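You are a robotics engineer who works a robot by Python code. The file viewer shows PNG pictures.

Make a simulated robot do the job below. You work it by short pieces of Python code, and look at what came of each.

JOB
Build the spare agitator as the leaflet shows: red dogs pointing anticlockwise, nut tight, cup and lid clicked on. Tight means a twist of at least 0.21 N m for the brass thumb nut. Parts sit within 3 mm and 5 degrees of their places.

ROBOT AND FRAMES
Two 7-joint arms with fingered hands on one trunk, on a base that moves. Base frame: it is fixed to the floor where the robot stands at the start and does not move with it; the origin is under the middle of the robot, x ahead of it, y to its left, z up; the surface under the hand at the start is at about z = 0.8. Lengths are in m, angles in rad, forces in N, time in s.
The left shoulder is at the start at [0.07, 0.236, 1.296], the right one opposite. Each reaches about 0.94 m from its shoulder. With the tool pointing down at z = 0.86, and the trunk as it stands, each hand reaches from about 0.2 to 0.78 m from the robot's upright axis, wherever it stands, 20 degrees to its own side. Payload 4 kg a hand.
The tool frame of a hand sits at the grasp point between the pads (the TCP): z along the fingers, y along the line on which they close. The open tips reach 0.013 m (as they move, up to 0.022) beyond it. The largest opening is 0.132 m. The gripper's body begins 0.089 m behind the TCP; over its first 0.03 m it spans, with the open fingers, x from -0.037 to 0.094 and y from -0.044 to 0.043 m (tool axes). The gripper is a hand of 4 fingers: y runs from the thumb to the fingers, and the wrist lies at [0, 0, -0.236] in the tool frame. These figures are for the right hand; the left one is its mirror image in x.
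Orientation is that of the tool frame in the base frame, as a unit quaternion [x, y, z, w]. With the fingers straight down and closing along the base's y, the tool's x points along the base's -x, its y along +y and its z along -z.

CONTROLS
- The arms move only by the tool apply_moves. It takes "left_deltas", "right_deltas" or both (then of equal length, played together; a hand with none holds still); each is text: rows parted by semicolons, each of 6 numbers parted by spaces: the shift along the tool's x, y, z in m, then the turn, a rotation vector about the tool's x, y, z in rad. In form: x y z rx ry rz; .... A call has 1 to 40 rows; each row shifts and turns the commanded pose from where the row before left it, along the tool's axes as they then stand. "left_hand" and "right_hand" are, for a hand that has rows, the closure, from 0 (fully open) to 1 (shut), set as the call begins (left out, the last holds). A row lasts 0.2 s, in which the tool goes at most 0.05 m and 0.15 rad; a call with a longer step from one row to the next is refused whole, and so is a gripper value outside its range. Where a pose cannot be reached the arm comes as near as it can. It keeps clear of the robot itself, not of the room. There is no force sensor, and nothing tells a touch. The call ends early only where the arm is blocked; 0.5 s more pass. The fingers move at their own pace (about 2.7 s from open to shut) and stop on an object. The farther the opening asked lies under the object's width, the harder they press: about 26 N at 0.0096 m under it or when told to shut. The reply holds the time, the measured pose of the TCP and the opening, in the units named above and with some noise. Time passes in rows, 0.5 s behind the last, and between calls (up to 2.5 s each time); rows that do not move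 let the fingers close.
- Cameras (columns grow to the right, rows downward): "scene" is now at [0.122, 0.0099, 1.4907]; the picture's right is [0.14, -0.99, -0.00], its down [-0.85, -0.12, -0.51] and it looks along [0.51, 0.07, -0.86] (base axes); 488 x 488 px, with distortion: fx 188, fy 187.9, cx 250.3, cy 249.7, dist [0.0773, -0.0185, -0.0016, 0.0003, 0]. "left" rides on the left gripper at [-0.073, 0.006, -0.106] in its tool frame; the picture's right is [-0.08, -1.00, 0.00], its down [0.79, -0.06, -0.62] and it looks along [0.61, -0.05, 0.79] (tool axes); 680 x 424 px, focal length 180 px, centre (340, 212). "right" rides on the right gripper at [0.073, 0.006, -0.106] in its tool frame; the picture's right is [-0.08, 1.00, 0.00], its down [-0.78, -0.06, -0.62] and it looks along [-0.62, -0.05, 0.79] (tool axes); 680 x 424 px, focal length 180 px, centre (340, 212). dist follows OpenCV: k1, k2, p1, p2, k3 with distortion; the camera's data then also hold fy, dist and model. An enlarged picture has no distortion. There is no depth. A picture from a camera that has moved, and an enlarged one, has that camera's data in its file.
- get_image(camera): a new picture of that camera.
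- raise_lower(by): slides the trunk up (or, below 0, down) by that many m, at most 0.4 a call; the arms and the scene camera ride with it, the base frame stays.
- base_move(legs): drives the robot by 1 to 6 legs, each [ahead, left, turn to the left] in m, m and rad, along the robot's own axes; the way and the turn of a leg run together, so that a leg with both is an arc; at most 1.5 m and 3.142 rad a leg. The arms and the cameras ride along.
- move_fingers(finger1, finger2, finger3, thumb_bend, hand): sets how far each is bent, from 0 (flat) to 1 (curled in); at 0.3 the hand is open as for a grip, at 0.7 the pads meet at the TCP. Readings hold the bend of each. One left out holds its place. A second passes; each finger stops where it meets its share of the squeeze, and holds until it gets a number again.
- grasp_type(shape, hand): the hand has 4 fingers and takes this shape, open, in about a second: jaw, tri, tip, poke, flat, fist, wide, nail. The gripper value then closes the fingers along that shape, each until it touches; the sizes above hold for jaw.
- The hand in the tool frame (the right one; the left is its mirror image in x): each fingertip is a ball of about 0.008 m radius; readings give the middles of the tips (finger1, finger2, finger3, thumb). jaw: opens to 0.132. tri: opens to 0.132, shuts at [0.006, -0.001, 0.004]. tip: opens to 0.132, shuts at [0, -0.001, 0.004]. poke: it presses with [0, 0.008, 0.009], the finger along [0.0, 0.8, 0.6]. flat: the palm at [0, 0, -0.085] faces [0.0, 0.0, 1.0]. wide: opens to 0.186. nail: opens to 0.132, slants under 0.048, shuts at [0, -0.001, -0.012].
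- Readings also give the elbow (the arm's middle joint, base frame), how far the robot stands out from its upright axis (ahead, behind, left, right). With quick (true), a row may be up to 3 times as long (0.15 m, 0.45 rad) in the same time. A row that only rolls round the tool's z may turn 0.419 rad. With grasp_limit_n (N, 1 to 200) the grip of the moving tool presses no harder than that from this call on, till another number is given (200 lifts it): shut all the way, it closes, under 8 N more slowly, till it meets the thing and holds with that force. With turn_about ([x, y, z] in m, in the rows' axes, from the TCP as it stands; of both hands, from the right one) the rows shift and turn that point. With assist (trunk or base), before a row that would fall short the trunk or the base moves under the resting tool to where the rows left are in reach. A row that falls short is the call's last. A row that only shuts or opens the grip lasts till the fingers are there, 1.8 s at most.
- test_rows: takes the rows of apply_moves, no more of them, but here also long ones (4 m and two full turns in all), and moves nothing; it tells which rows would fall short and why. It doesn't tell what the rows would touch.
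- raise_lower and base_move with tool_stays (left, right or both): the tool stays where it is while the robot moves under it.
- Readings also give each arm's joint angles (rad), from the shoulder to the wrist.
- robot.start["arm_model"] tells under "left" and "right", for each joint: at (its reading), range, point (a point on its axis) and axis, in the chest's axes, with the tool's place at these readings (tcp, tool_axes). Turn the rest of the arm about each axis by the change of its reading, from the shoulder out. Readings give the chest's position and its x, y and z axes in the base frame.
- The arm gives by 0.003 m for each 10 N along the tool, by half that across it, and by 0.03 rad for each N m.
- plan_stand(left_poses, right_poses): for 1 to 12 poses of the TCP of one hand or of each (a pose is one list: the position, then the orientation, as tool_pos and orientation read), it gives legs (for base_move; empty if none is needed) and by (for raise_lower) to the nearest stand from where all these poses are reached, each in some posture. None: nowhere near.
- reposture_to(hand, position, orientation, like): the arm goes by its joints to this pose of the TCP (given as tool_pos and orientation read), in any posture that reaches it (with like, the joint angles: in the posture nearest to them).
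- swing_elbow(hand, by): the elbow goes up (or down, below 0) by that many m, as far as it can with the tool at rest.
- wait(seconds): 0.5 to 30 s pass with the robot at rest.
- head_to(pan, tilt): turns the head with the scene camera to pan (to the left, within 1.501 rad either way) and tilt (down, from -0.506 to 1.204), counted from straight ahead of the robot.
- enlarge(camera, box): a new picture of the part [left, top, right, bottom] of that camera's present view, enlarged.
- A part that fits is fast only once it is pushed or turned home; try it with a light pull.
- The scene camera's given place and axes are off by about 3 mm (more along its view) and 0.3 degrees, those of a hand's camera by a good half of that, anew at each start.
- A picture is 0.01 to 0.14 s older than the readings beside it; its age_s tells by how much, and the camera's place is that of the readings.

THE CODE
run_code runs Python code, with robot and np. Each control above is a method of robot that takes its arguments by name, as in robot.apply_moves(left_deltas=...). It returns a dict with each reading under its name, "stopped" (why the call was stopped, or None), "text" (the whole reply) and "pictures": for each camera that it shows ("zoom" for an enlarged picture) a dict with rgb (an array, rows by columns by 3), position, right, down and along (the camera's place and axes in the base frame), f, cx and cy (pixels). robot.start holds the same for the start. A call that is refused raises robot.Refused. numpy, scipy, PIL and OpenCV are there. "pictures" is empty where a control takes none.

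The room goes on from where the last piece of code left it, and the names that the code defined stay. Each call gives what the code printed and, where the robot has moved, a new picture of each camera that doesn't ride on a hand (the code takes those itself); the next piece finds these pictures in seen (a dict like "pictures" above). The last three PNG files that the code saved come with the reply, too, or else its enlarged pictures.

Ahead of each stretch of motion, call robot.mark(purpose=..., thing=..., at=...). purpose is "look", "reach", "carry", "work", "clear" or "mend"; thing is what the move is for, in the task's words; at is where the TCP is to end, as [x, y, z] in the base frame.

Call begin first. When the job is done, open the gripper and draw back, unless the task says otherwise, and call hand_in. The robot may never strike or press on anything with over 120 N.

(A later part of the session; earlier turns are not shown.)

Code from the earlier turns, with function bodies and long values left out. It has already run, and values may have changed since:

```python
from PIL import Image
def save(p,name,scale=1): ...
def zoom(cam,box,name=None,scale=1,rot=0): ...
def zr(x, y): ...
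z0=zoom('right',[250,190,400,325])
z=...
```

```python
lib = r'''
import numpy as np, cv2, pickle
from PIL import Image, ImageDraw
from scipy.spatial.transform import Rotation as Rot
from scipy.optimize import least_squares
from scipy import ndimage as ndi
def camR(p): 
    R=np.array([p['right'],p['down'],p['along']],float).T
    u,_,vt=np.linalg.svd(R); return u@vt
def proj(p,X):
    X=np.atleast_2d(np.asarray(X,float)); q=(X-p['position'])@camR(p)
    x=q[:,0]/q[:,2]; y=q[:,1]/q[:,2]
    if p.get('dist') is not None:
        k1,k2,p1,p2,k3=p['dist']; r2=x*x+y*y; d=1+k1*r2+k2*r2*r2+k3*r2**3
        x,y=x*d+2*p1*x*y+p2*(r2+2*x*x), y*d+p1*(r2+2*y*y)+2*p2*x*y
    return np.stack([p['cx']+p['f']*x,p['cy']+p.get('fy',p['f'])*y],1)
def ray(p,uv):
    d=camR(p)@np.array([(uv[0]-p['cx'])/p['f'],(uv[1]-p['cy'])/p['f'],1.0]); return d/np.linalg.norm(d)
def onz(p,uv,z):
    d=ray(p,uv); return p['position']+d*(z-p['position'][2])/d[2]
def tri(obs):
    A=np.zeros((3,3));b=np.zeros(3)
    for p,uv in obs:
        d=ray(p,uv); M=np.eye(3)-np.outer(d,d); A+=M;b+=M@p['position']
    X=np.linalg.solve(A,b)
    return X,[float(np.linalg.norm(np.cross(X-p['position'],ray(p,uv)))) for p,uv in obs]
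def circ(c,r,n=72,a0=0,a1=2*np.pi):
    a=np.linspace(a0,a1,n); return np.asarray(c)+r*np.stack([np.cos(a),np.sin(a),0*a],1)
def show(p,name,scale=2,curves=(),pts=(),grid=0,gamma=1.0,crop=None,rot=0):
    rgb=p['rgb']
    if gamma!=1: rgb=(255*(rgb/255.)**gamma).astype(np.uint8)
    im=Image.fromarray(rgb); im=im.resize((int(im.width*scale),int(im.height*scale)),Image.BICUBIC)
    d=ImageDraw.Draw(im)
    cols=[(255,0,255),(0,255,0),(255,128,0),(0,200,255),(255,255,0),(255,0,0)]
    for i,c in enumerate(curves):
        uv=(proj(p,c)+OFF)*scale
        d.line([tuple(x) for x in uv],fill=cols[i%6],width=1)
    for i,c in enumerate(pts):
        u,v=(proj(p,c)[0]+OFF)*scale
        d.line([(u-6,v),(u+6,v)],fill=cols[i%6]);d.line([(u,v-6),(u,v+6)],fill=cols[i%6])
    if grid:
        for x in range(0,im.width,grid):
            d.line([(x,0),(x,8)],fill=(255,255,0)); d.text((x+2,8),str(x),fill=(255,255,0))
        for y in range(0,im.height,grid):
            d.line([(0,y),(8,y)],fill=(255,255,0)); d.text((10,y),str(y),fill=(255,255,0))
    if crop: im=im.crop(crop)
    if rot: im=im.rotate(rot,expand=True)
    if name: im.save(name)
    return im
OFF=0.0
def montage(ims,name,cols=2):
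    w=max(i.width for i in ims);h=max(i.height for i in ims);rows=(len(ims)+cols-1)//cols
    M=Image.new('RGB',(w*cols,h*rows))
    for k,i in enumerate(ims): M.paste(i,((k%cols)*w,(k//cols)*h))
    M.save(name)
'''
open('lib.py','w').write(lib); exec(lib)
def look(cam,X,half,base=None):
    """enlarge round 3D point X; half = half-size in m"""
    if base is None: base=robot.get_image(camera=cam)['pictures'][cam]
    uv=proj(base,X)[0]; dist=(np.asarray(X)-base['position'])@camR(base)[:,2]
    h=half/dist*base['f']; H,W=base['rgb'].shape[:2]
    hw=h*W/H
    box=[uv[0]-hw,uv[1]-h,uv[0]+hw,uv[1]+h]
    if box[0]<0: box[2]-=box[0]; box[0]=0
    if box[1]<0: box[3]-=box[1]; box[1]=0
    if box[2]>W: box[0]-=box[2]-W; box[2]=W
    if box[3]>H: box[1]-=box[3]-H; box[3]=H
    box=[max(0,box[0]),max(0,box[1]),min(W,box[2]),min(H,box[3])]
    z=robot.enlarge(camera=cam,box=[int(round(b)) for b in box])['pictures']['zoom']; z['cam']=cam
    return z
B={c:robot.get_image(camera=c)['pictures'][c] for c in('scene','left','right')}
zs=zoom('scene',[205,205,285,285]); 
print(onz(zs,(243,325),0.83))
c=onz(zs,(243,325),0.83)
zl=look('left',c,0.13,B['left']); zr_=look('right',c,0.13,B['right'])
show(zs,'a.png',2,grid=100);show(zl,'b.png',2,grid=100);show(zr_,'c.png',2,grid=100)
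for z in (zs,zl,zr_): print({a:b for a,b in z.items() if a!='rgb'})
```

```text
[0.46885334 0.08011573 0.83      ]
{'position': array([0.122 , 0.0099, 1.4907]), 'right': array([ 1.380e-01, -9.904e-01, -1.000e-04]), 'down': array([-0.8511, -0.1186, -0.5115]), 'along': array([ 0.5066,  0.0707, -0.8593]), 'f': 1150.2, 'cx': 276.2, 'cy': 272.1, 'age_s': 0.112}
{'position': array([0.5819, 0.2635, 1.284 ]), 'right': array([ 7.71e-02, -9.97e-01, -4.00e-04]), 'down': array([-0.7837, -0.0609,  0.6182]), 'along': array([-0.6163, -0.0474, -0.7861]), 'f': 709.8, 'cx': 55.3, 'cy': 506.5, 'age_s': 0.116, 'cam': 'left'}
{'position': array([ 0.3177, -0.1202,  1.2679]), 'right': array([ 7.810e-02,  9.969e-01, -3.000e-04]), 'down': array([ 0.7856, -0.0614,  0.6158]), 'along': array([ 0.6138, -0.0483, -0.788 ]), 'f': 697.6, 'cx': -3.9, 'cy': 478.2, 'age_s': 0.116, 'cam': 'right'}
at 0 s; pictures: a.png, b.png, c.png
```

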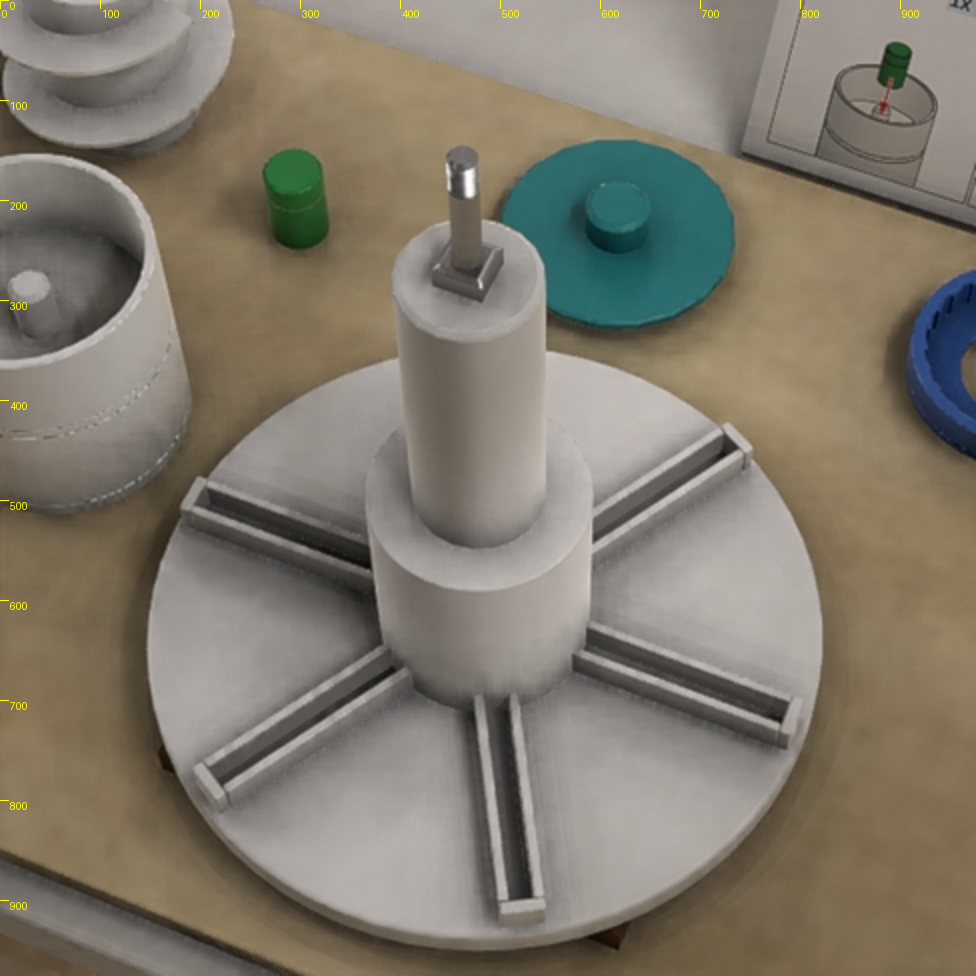

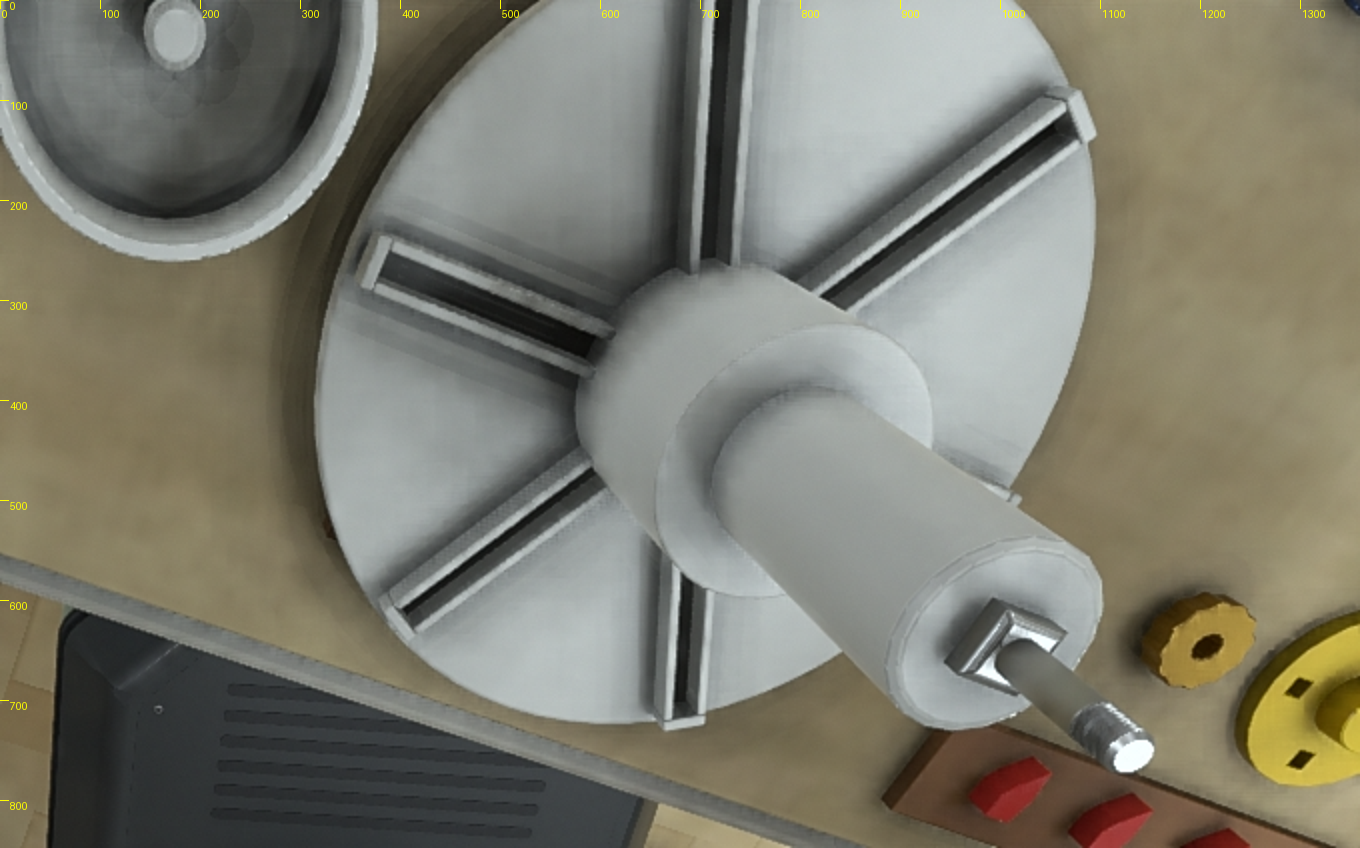

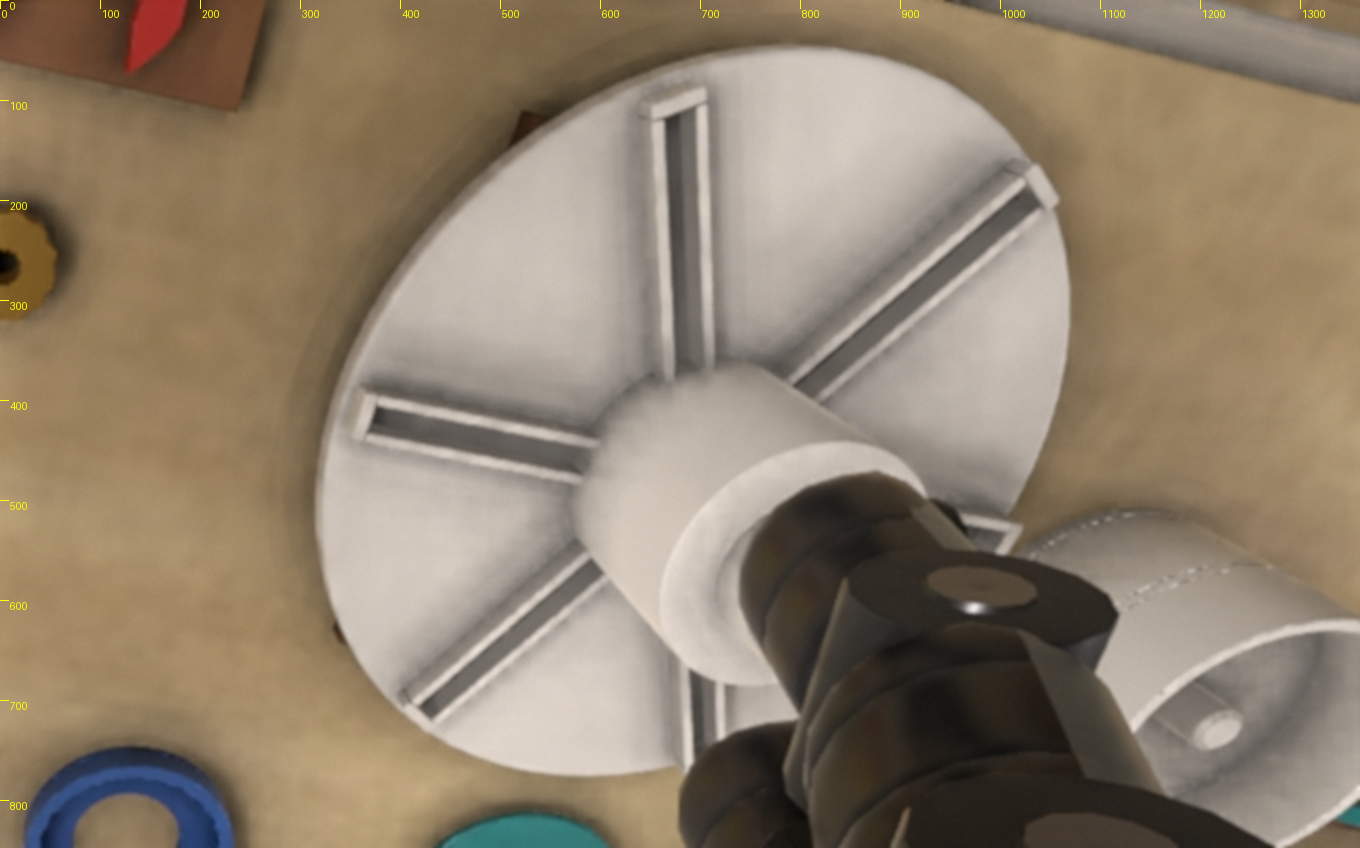

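```python
h=lambda *a:np.array(a)/2
np.set_printoptions(precision=4,suppress=True,linewidth=160)
print('stud',tri([(zs,h(462,156)),(zl,h(1133,752))]))
print('A',tri([(zs,h(522,906)),(zl,h(685,722)),(zr_,h(678,100))]))
print('F',tri([(zs,h(209,781)),(zl,h(397,616)),(zr_,h(1043,185))]))
print('B',tri([(zs,h(792,719)),(zr_,h(365,415))]))
print('C',tri([(zs,h(738,440)),(zl,h(1084,113))]))
print('E',tri([(zs,h(194,496)),(zl,h(376,262))]))
print('shaft top',tri([(zs,h(469,281)),(zl,h(995,633))]))
print('hub top',tri([(zs,h(479,500)),(zl,h(794,460)),(zr_,h(797,563))]))
# store a full set of six-times tiles from all three cameras for later measuring
T0={}
pts={'vanesA':[0.47,0.33,0.83],'vanesB':[0.60,0.31,0.83],'cup':[0.52,0.22,0.86],'auger':[0.62,0.22,0.86],'black':[0.44,0.27,0.81],'green':[0.6,0.16,0.82],'lid':[0.6,0.08,0.81],'blue':[0.58,-0.05,0.81],'grey':[0.51,-0.17,0.81],'cam':[0.42,-0.15,0.81],'nut':[0.43,-0.09,0.81],'dogs':[0.36,-0.12,0.82],'base':[0.47,0.08,0.83],'top':[0.47,0.08,1.0]}
ims=[]
for k,X in pts.items():
    for c in B:
        uv=proj(B[c],X)[0]
        if 0<=uv[1]<B[c]['rgb'].shape[0]+15 and uv[1]>-15:
            T0[k,c]=look(c,X,0.10 if k!='base' else 0.14,B[c])
print(len(T0))
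montage([show(T0[k,'left'],None,1) for k in pts if (k,'left') in T0],'a.png',3)
montage([show(T0[k,'right'],None,1) for k in pts if (k,'right') in T0],'b.png',3)
montage([show(T0[k,'scene'],None,1) for k in pts if (k,'scene') in T0],'c.png',4)
```

```text
stud (array([0.4794, 0.0805, 1.0638]), [0.0014615587404913268, 0.0014615587404913464])
A (array([0.3781, 0.0537, 0.8453]), [0.0015732118688045148, 0.0007643868352855079, 0.00123405216961124])
F (array([0.4064, 0.1569, 0.8424]), [0.0010872831969391662, 0.00016733920086639615, 0.0012033960722633212])
B (array([ 0.4547, -0.0197,  0.838 ]), [0.0011844322882130281, 0.0011844322882130142])
C (array([0.5557, 0.0054, 0.8414]), [0.0021033177918559627, 0.002103317791855759])
E (array([0.5072, 0.1837, 0.8412]), [0.0004139982126607415, 0.0004139982126607249])
shaft top (array([0.4796, 0.0802, 1.0143]), [0.001592157056886986, 0.0015921570568870472])
hub top (array([0.4802, 0.0813, 0.9087]), [0.0025270031897065746, 0.0023931618608988847, 0.001591482578561754])
42
at 0 s; pictures: c.png
```

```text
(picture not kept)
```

```python
lib2 = r'''
def mosaic(cam,box,zoomf=6):
    """box in native pixels -> one undistorted picture"""
    base=robot.get_image(camera=cam)['pictures'][cam]
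    H,W=base['rgb'].shape[:2]; f=base['f']*zoomf
    tw,th=W/zoomf,H/zoomf
    tiles=[]
    nx=max(1,int(np.ceil((box[2]-box[0]-tw)/(tw*0.88)))+1); ny=max(1,int(np.ceil((box[3]-box[1]-th)/(th*0.88)))+1)
    for y in np.linspace(box[1],box[3]-th,ny):
        for x in np.linspace(box[0],box[2]-tw,nx):
            b=[max(0,int(round(x))),max(0,int(round(y))),min(W,int(round(x+tw))),min(H,int(round(y+th)))]
            tiles.append(robot.enlarge(camera=cam,box=b)['pictures']['zoom'])
    x0=min(-t['cx']/t['f'] for t in tiles);x1=max((W-t['cx'])/t['f'] for t in tiles)
    y0=min(-t['cy']/t['f'] for t in tiles);y1=max((H-t['cy'])/t['f'] for t in tiles)
    w=int((x1-x0)*f);h=int((y1-y0)*f);cx=-x0*f;cy=-y0*f
    acc=np.zeros((h,w,3));wt=np.zeros((h,w))
    wy=np.minimum(np.arange(H)+1,H-np.arange(H)).clip(0,25);wx=np.minimum(np.arange(W)+1,W-np.arange(W)).clip(0,25)
    Wt=np.outer(wy,wx).astype(np.float32)
    for t in tiles:
        s=f/t['f']; M=np.array([[s,0,cx-s*(t['cx']-0.5)-0.5],[0,s,cy-s*(t['cy']-0.5)-0.5]])
        a=cv2.warpAffine(t['rgb'].astype(np.float32),M,(w,h),flags=cv2.INTER_CUBIC,borderMode=cv2.BORDER_REPLICATE); ww=cv2.warpAffine(Wt,M,(w,h))
        acc+=a*ww[...,None];wt+=ww
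    out={k:np.mean([t[k] for t in tiles],0) for k in('position','right','down','along')}
    out.update(rgb=(acc/np.maximum(wt,1e-6)[...,None]).clip(0,255).astype(np.uint8),f=f,cx=cx,cy=cy,cam=cam)
    out['pos_sd']=np.std([t['position'] for t in tiles],0)
    return out
def crop(p,box):
    box=[int(b) for b in box]; H,W=p['rgb'].shape[:2]
    box=[max(0,box[0]),max(0,box[1]),min(W,box[2]),min(H,box[3])]
    q=dict(p); q['rgb']=p['rgb'][box[1]:box[3],box[0]:box[2]]; q['cx']=p['cx']-box[0]; q['cy']=p['cy']-box[1]; return q
def around(p,X,half):
    uv=proj(p,X)[0]; h=half/((np.asarray(X)-p['position'])@camR(p)[:,2])*p['f']
    return crop(p,[uv[0]-h,uv[1]-h,uv[0]+h,uv[1]+h])
'''
open('lib2.py','w').write(lib2); exec(lib2)
MS=mosaic('scene',[135,140,365,330]); ML=mosaic('left',[225,0,635,215]); MR=mosaic('right',[255,30,630,330])
for m in (MS,ML,MR): print(m['rgb'].shape,m['pos_sd'],m['position'])
pickle.dump((MS,ML,MR,B),open('start.pkl','wb'))
show(MS,'a.png',1.3,grid=100);show(ML,'b.png',0.75,grid=100);show(MR,'c.png',0.75,grid=100)
```

```text
(1124, 1363, 3) [0. 0. 0.] [0.122  0.0099 1.4907]
(1289, 2464, 3) [0. 0. 0.] [0.5819 0.2635 1.284 ]
(1800, 2254, 3) [0. 0. 0.] [ 0.3177 -0.1202  1.2679]
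at 0 s; pictures: a.png, b.png, c.png
```

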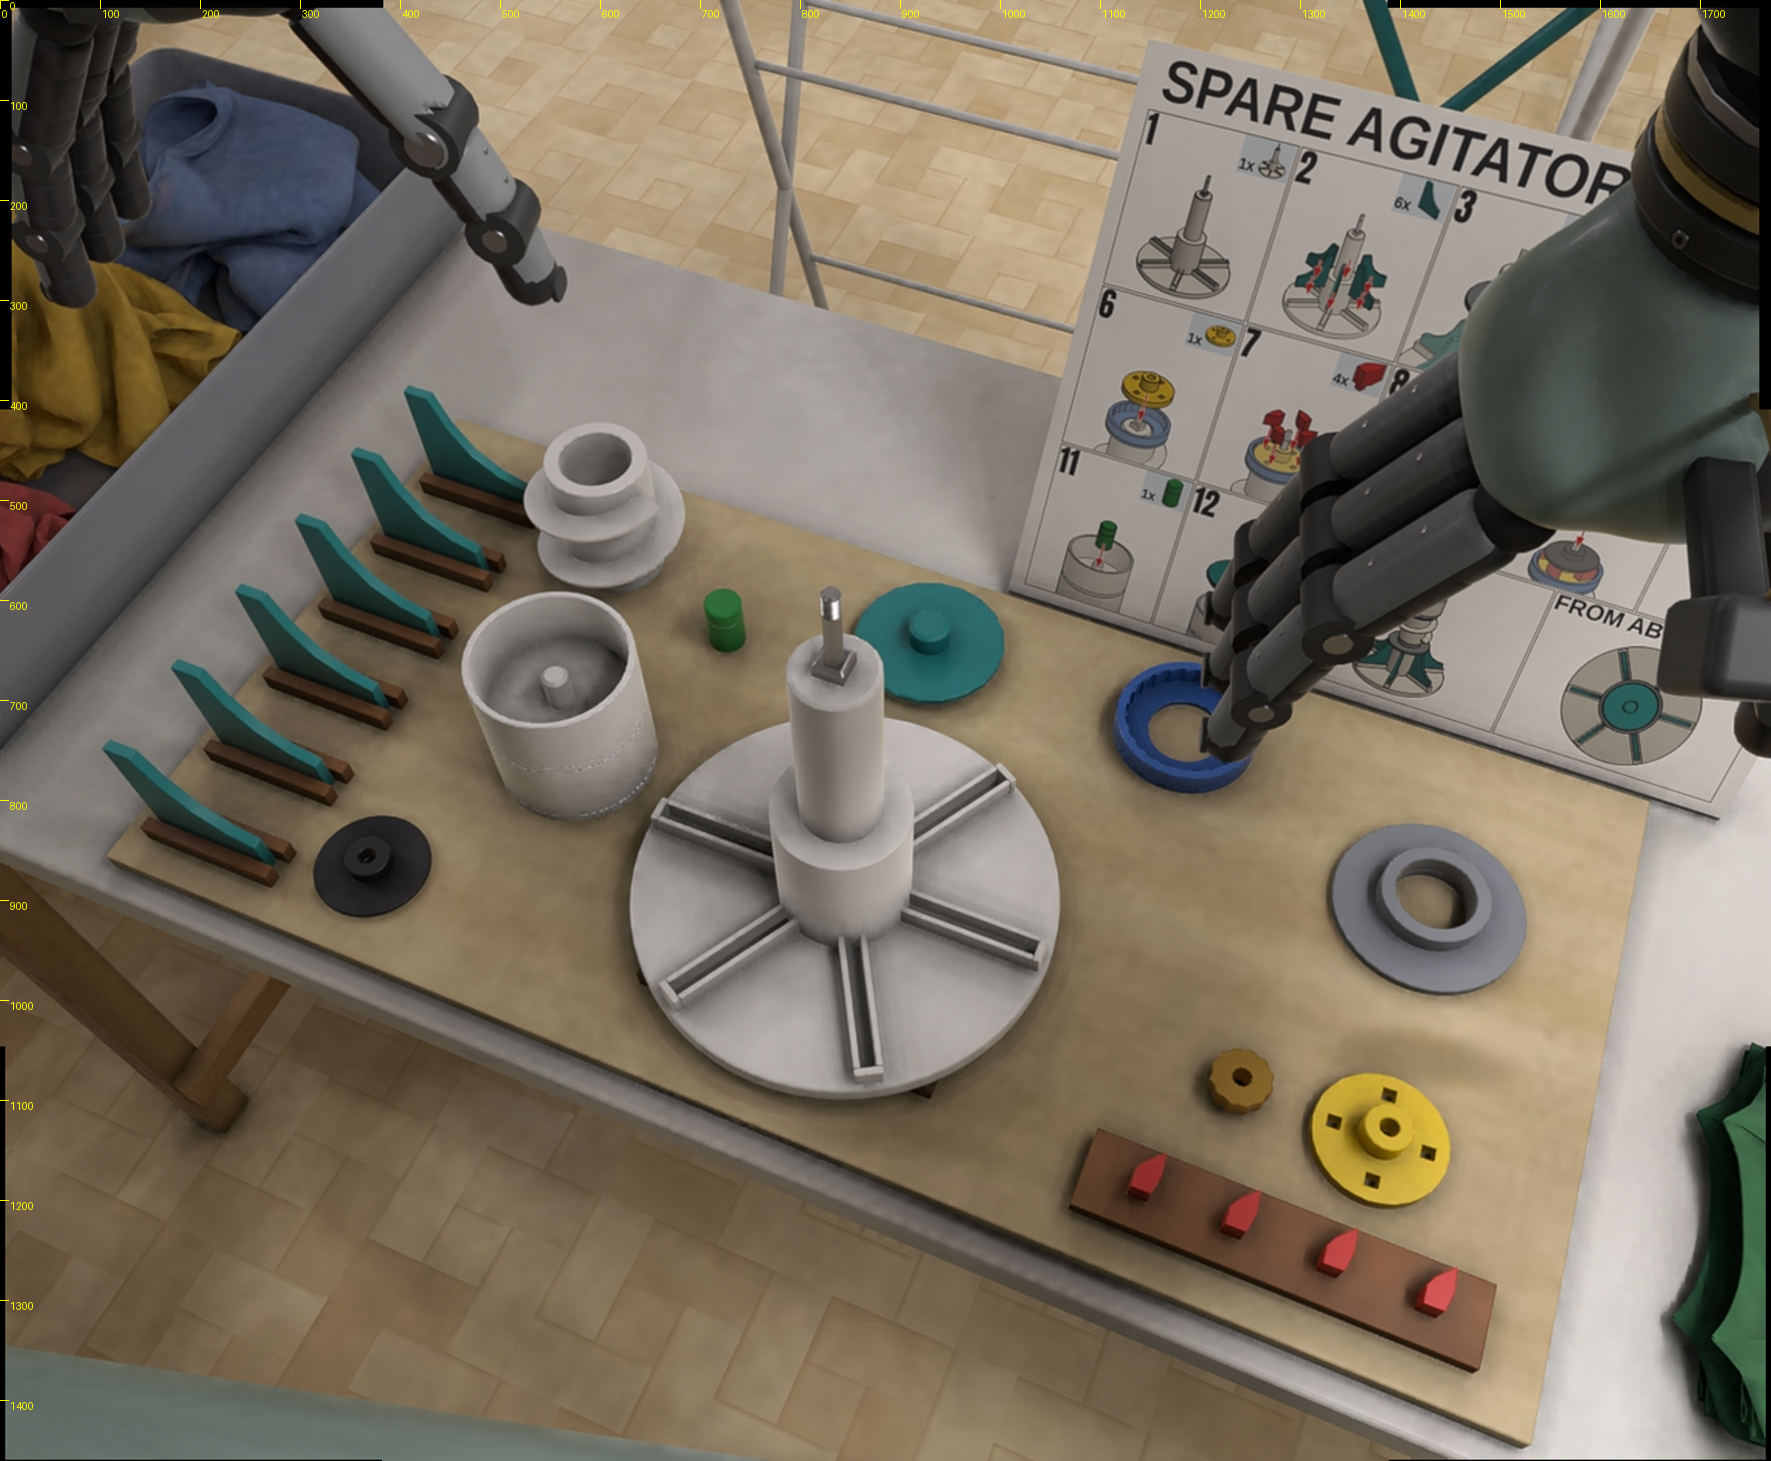

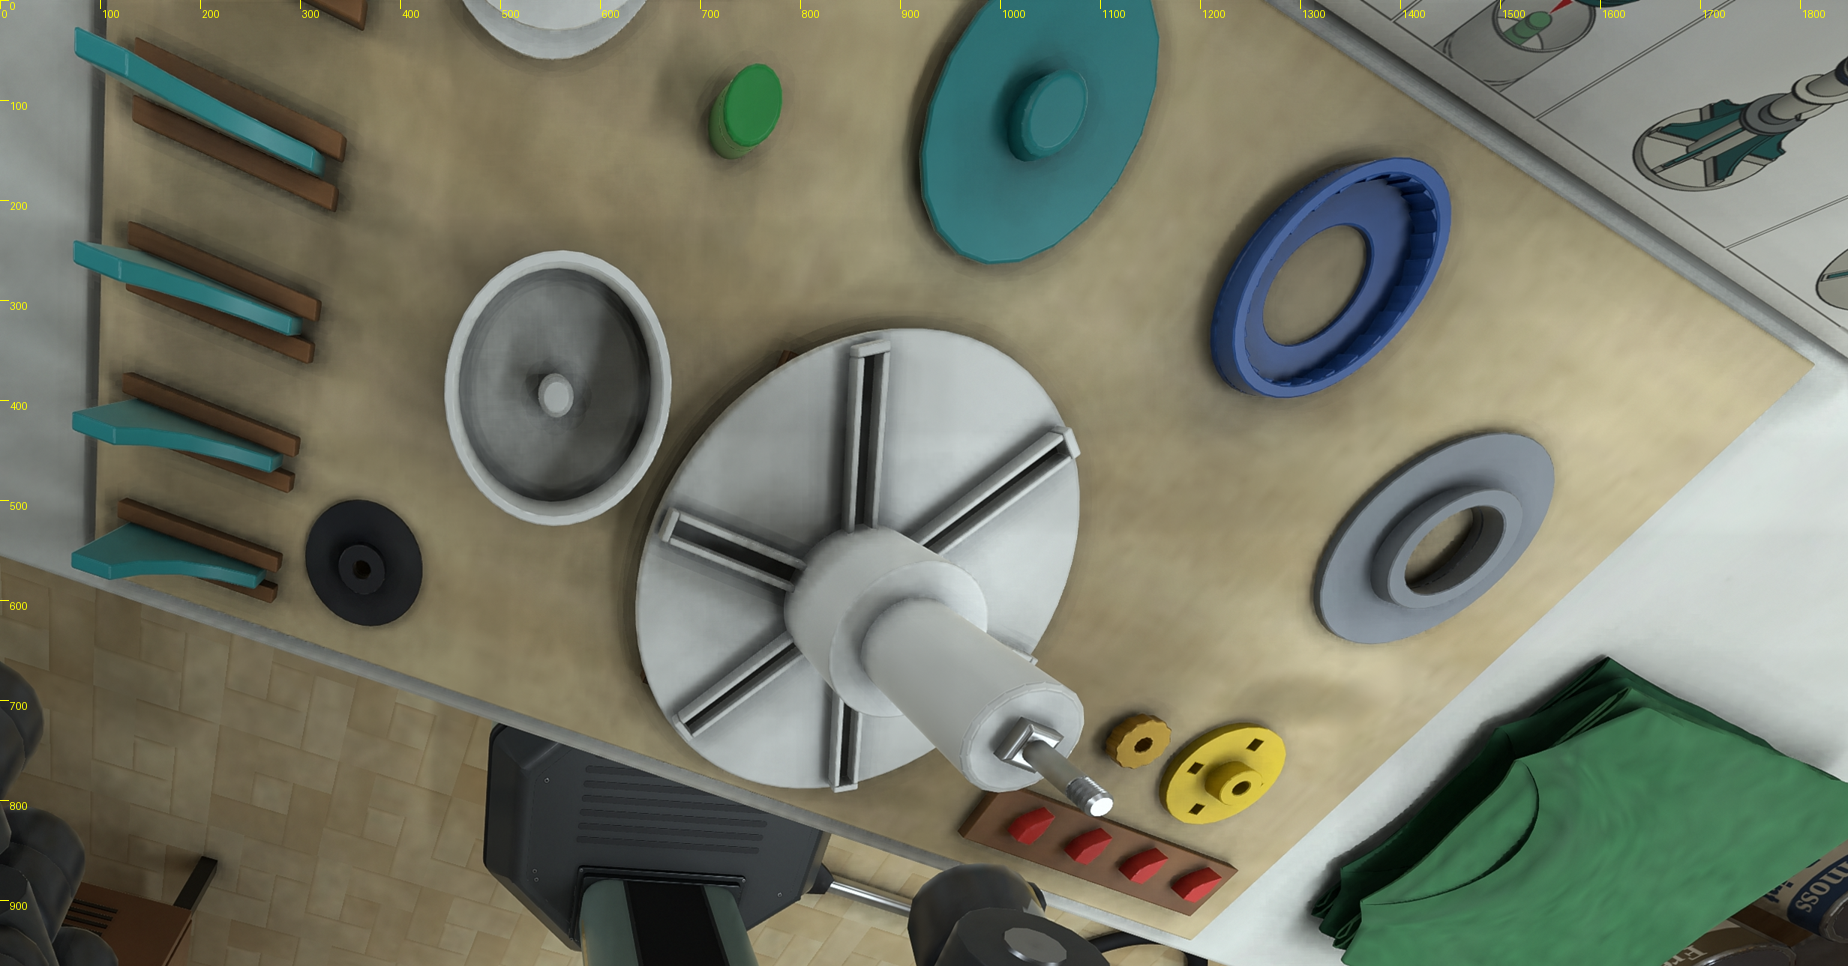

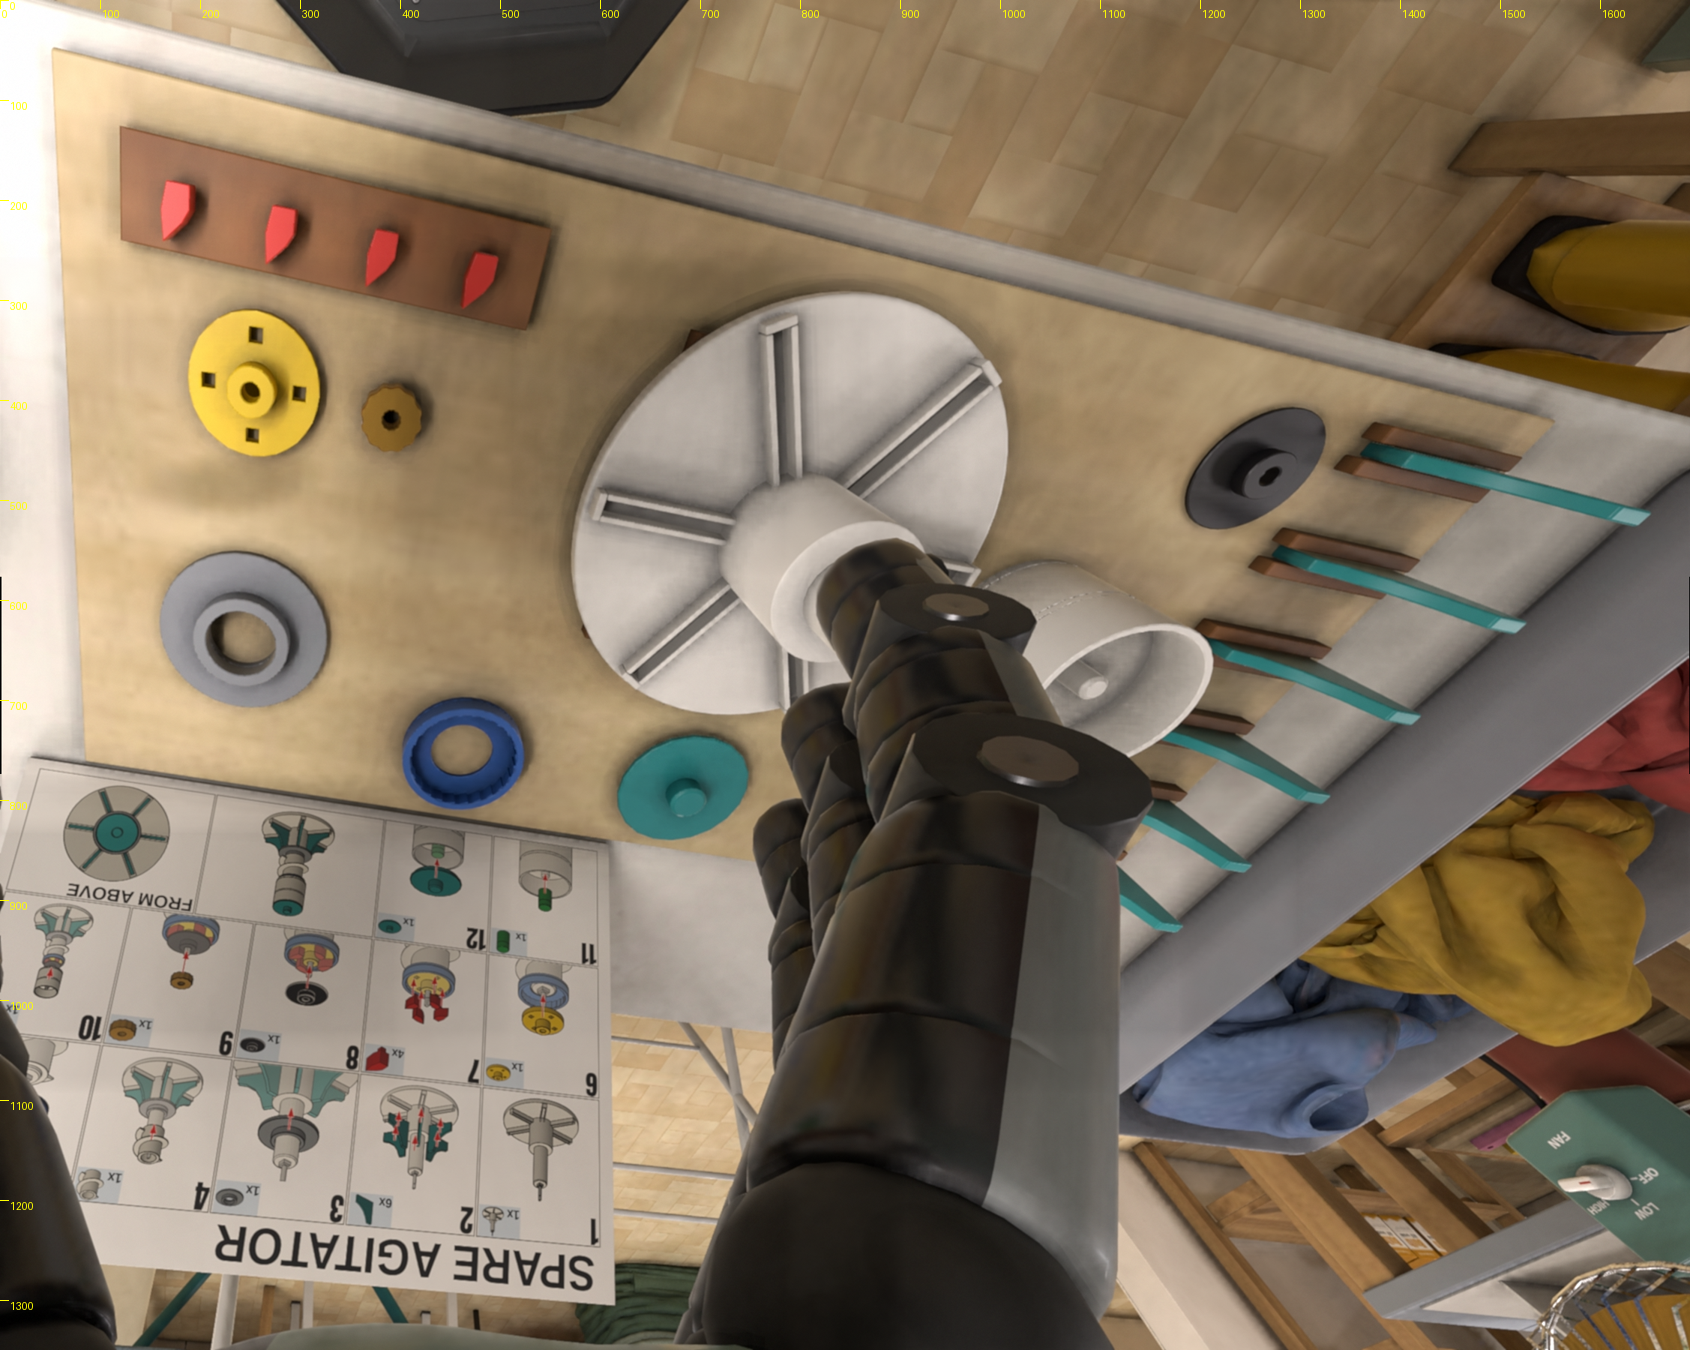

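```python
OFF=0.0
P={
'boardNR':((1530,1444),(1194,938),(52,48)),
'boardFR':((1648,802),(1813,365),None),
'boardNL':((107,857),None,(1555,424)),
'hNL':((1070,1207),(959,831),(550,228)),
'hFL':((1098,1128),None,(527,329)),
'hFR':((1496,1285),(1237,870),(121,239)),
'hNR':((1478,1369),(1190,914),(120,127)),
'nut':((1242,1077),(1143,745),(391,420)),
'camhub':((1389,1127),(1241,788),(250,392)),
'camF':((1389,1095),(1255,745),(252,435)),
'camL':((1334,1122),(1195,768),(299,393)),
'camR':((1428,1153),None,(208,380)),
'camN':((1372,1181),(1197,808),(256,334)),
'grey':((1436,899),(1455,548),(241,638)),
'lid':((930,626),(1057,108),(687,799)),
'black':((366,855),(362,570),(1270,475)),
'cuppin':((554,676),(556,396),(1093,686)),
'green':((723,603),(753,105),None),
'stud':((830,594),(1101,805),None),
'A':((868,1072),(845,788),(780,323)),
'F':((670,993),(684,724),(992,372)),
'B':((1041,952),None,(598,505)),
'C':((1006,774),(1073,441),(631,679)),
'E':((660,809),(669,524),None),
'v1':((116,748),(92,568),(1629,516)),
'v2':((185,666),(95,428),(1508,625)),
'v3':((248,591),(97,260),(1403,717)),
'v4':((307,521),(102,53),(1314,796)),
'v5':((364,455),None,(1236,866)),
'v6':((417,392),None,(1168,927)),
'd1tip':((1165,1154),None,(464,307)),
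'd2tip':((1260,1191),None,(367,286)),
'd3tip':((1357,1229),None,(267,262)),
'd4tip':((1456,1268),None,(165,239)),
'leafBL':((1008,590),None,(609,842)),
'leafTL':((1148,39),None,(615,1305)),
}
def corr(p,c):
    """c: 3 shift in camera axes, 3 rotvec in camera axes"""
    R=camR(p); R2=R@Rot.from_rotvec(c[3:6]).as_matrix(); q=dict(p)
    q['position']=p['position']+R@c[:3]; q['right'],q['down'],q['along']=R2.T
    return q
V=[MS,ML,MR]; sc=[1.3,.75,.75]
names=list(P)
X0=np.array([tri([(V[i],np.array(o)/sc[i]) for i,o in enumerate(P[n]) if o])[0] for n in names])
sig=np.array([[.002,.002,.004,.004,.004,.004],[.0012]*3+[.002]*3,[.0012]*3+[.002]*3])
def res(x):
    C=x[:18].reshape(3,6); X=x[18:].reshape(-1,3); W=[corr(V[i],C[i]) for i in range(3)]
    r=[(C/sig).ravel()]
    for k,n in enumerate(names):
        for i,o in enumerate(P[n]):
            if o: r.append((proj(W[i],X[k])[0]-np.array(o)/sc[i])/1.0)
    return np.concatenate(r)
s=least_squares(res,np.r_[np.zeros(18),X0.ravel()],loss='soft_l1',x_scale=1e-3)
C0=s.x[:18].reshape(3,6);print(C0); XP=dict(zip(names,s.x[18:].reshape(-1,3)))
W0=[corr(V[i],C0[i]) for i in range(3)]
for n in names: print(n,XP[n],[np.round(proj(W0[i],XP[n])[0]-np.array(o)/sc[i],1).tolist() for i,o in enumerate(P[n]) if o])
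```

```text
[[-0.0014 -0.0019 -0.0017  0.0026  0.0006 -0.0001]
 [ 0.0002 -0.0013  0.0027 -0.0008 -0.0021  0.0004]
 [-0.0003  0.0004 -0.0019 -0.0026  0.0066 -0.0009]]
boardNR [ 0.2629 -0.2521  0.81  ] [[0.8, -0.0], [-3.4, 1.2], [-0.1, 0.6]]
boardFR [ 0.6097 -0.344   0.8101] [[-0.3, 0.5], [0.1, -0.0]]
boardNL [0.4589 0.4804 0.8157] [[-0.1, -3.2], [-0.2, -0.6]]
hNL [ 0.3383 -0.0443  0.8133] [[-1.3, 0.5], [-0.0, 0.6], [-0.4, 0.5]]
hFL [ 0.3761 -0.0546  0.8222] [[-0.2, -0.2], [-0.1, -0.1]]
hFR [ 0.3275 -0.2386  0.8194] [[0.1, 0.2], [1.1, -0.6], [0.5, -0.6]]
hNR [ 0.2897 -0.2287  0.8187] [[0.8, -0.2], [-0.1, -0.1], [0.3, -0.2]]
nut [ 0.4101 -0.1218  0.8253] [[0.0, 0.1], [0.9, -0.6], [0.5, -0.8]]
camhub [ 0.391  -0.1891  0.8334] [[0.3, 0.1], [0.4, -0.3], [0.5, -0.4]]
camF [ 0.413  -0.1937  0.8197] [[0.1, 0.1], [0.7, -0.4], [0.5, -0.8]]
camL [ 0.3957 -0.167   0.8191] [[-0.2, 0.1], [0.6, -0.4], [0.3, -0.5]]
camR [ 0.387  -0.2118  0.8173] [[0.1, 0.0], [0.0, 0.0]]
camN [ 0.3691 -0.1844  0.8189] [[-0.0, -0.2], [-0.5, 0.3], [-0.3, 0.3]]
grey [ 0.5247 -0.22    0.8261] [[0.4, -2.9], [-3.4, 0.3], [-1.4, 6.2]]
lid [0.6604 0.0616 0.8327] [[0.2, -0.3], [-0.5, 0.3], [-0.8, 3.9]]
black [0.4715 0.3383 0.8249] [[-0.5, 0.6], [0.1, 0.1], [-0.1, 0.4]]
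cuppin [0.5575 0.2472 0.8841] [[-0.8, 1.0], [0.3, -0.1], [0.0, 0.3]]
green [0.6506 0.1809 0.8439] [[-1.4, 0.5], [0.3, -0.1]]
stud [0.4811 0.0832 1.0653] [[0.4, -0.3], [-0.2, 0.0]]
A [0.379 0.056 0.846] [[0.7, 0.8], [0.7, -1.1], [1.1, -0.2]]
F [0.4064 0.1583 0.8464] [[-1.6, -0.2], [-0.6, 8.5], [-1.2, 0.6]]
B [ 0.454  -0.0188  0.8449] [[0.0, 0.1], [0.0, 0.0]]
C [0.556  0.0088 0.846 ] [[-0.3, -0.6], [-0.6, 0.4], [-1.2, 0.9]]
E [0.5086 0.1859 0.8458] [[-1.4, 0.3], [0.5, -0.1]]
v1 [0.4796 0.4475 0.8912] [[1.2, 0.3], [0.3, -1.3], [0.7, -0.4]]
v2 [0.5329 0.4334 0.8915] [[0.4, 0.3], [-0.6, 0.6], [-0.3, 0.5]]
v3 [0.5861 0.42   0.8904] [[0.5, 0.5], [0.1, -0.2], [0.3, -0.0]]
v4 [0.6389 0.4056 0.8903] [[0.9, 0.3], [-0.0, -0.1], [0.4, -0.2]]
v5 [0.693  0.3917 0.8899] [[0.1, -0.7], [-0.0, -0.4]]
v6 [0.7462 0.377  0.8904] [[0.1, -0.6], [0.0, -0.4]]
d1tip [ 0.3638 -0.0853  0.8325] [[-0.2, -0.2], [-0.1, -0.1]]
d2tip [ 0.3525 -0.1291  0.832 ] [[-0.5, -0.4], [-0.3, -0.2]]
d3tip [ 0.3402 -0.1727  0.8334] [[-0.2, -0.1], [-0.2, -0.0]]
d4tip [ 0.3287 -0.216   0.833 ] [[-0.5, -0.2], [-0.3, -0.0]]
leafBL [0.7133 0.0201 0.8083] [[-0.1, 0.8], [0.0, 0.5]]
leafTL [ 0.8609 -0.0188  1.0666] [[0.9, -0.7], [0.4, -0.6]]
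at 0 s; pictures: none, as the robot has not moved
```

```python
lib3=r'''
def rect(p,O,e1,e2,r1,r2,mmpx=0.125,step=0.01,name=None,gamma=1.0,curves=(),raw=False):
    """picture of the plane O + a e1 + b e2; a to the right, b up; grid labels in mm"""
    s=mmpx/1000; a=np.arange(r1[0],r1[1],s); b=np.arange(r2[1],r2[0],-s)
    A,Bb=np.meshgrid(a,b); X=np.asarray(O)+A[...,None]*np.asarray(e1)+Bb[...,None]*np.asarray(e2)
    uv=(proj(p,X.reshape(-1,3))-0.5).reshape(A.shape+(2,)).astype(np.float32)
    rgb=cv2.remap(p['rgb'],uv[...,0],uv[...,1],cv2.INTER_CUBIC)
    if gamma!=1: rgb=(255*(rgb/255.)**gamma).astype(np.uint8)
    if raw: return rgb,a,b
    im=Image.fromarray(rgb); d=ImageDraw.Draw(im)
    for x in np.arange(np.ceil(r1[0]/step),np.floor(r1[1]/step)+1)*step:
        u=(x-r1[0])/s; d.text((u+2,2),'%g'%round(x*1000,1),fill=(255,255,0))
        for y in np.arange(np.ceil(r2[0]/step),np.floor(r2[1]/step)+1)*step:
            v=(r2[1]-y)/s; d.line([(u-3,v),(u+3,v)],fill=(255,0,255)); d.line([(u,v-3),(u,v+3)],fill=(255,0,255))
    for y in np.arange(np.ceil(r2[0]/step),np.floor(r2[1]/step)+1)*step:
        d.text((2,(r2[1]-y)/s+2),'%g'%round(y*1000,1),fill=(255,255,0))
    for c in curves:
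        d.line([((x-r1[0])/s,(r2[1]-y)/s) for x,y in c],fill=(0,255,0))
    if name: im.save(name)
    return im
def dirv(deg): return np.array([np.cos(np.radians(deg)),np.sin(np.radians(deg)),0])
EZ=np.array([0,0,1.])
'''
open('lib3.py','w').write(lib3); exec(lib3)
vs=np.array([XP['v%d'%i] for i in range(1,7)]); d=vs[-1]-vs[0]; print(np.degrees(np.arctan2(d[1],d[0])),np.linalg.norm(d)/5)
yaw=-14.85; U=dirv(yaw); Vv=dirv(yaw+90)
ims=[]
for i in (0,3):
    O=vs[i].copy(); O[2]=0.81; O-=U*0.003
    ims.append(rect(W0[0],O,-Vv,EZ,(-0.02,0.09),(-0.01,0.095)))
montage(ims,'a.png')
ims=[rect(W0[i],[0.481,0.083,0.846],dirv(255),dirv(345),(0,0.12),(-0.025,0.025),0.08) for i in (0,2)]+[rect(W0[1],[0.481,0.083,0.846],dirv(15),dirv(105),(0,0.12),(-0.025,0.025),0.08)]
montage(ims,'b.png',1)
ims=[rect(W0[1],[*vs[i][:2],0.82],-Vv,U,(-0.02,0.1),(-0.025,0.025),0.08) for i in (1,2,3)]
montage(ims,'c.png',1)
```

```text
-14.829386588449363 0.05515342946159827
at 0 s; pictures: a.png, b.png, c.png
```

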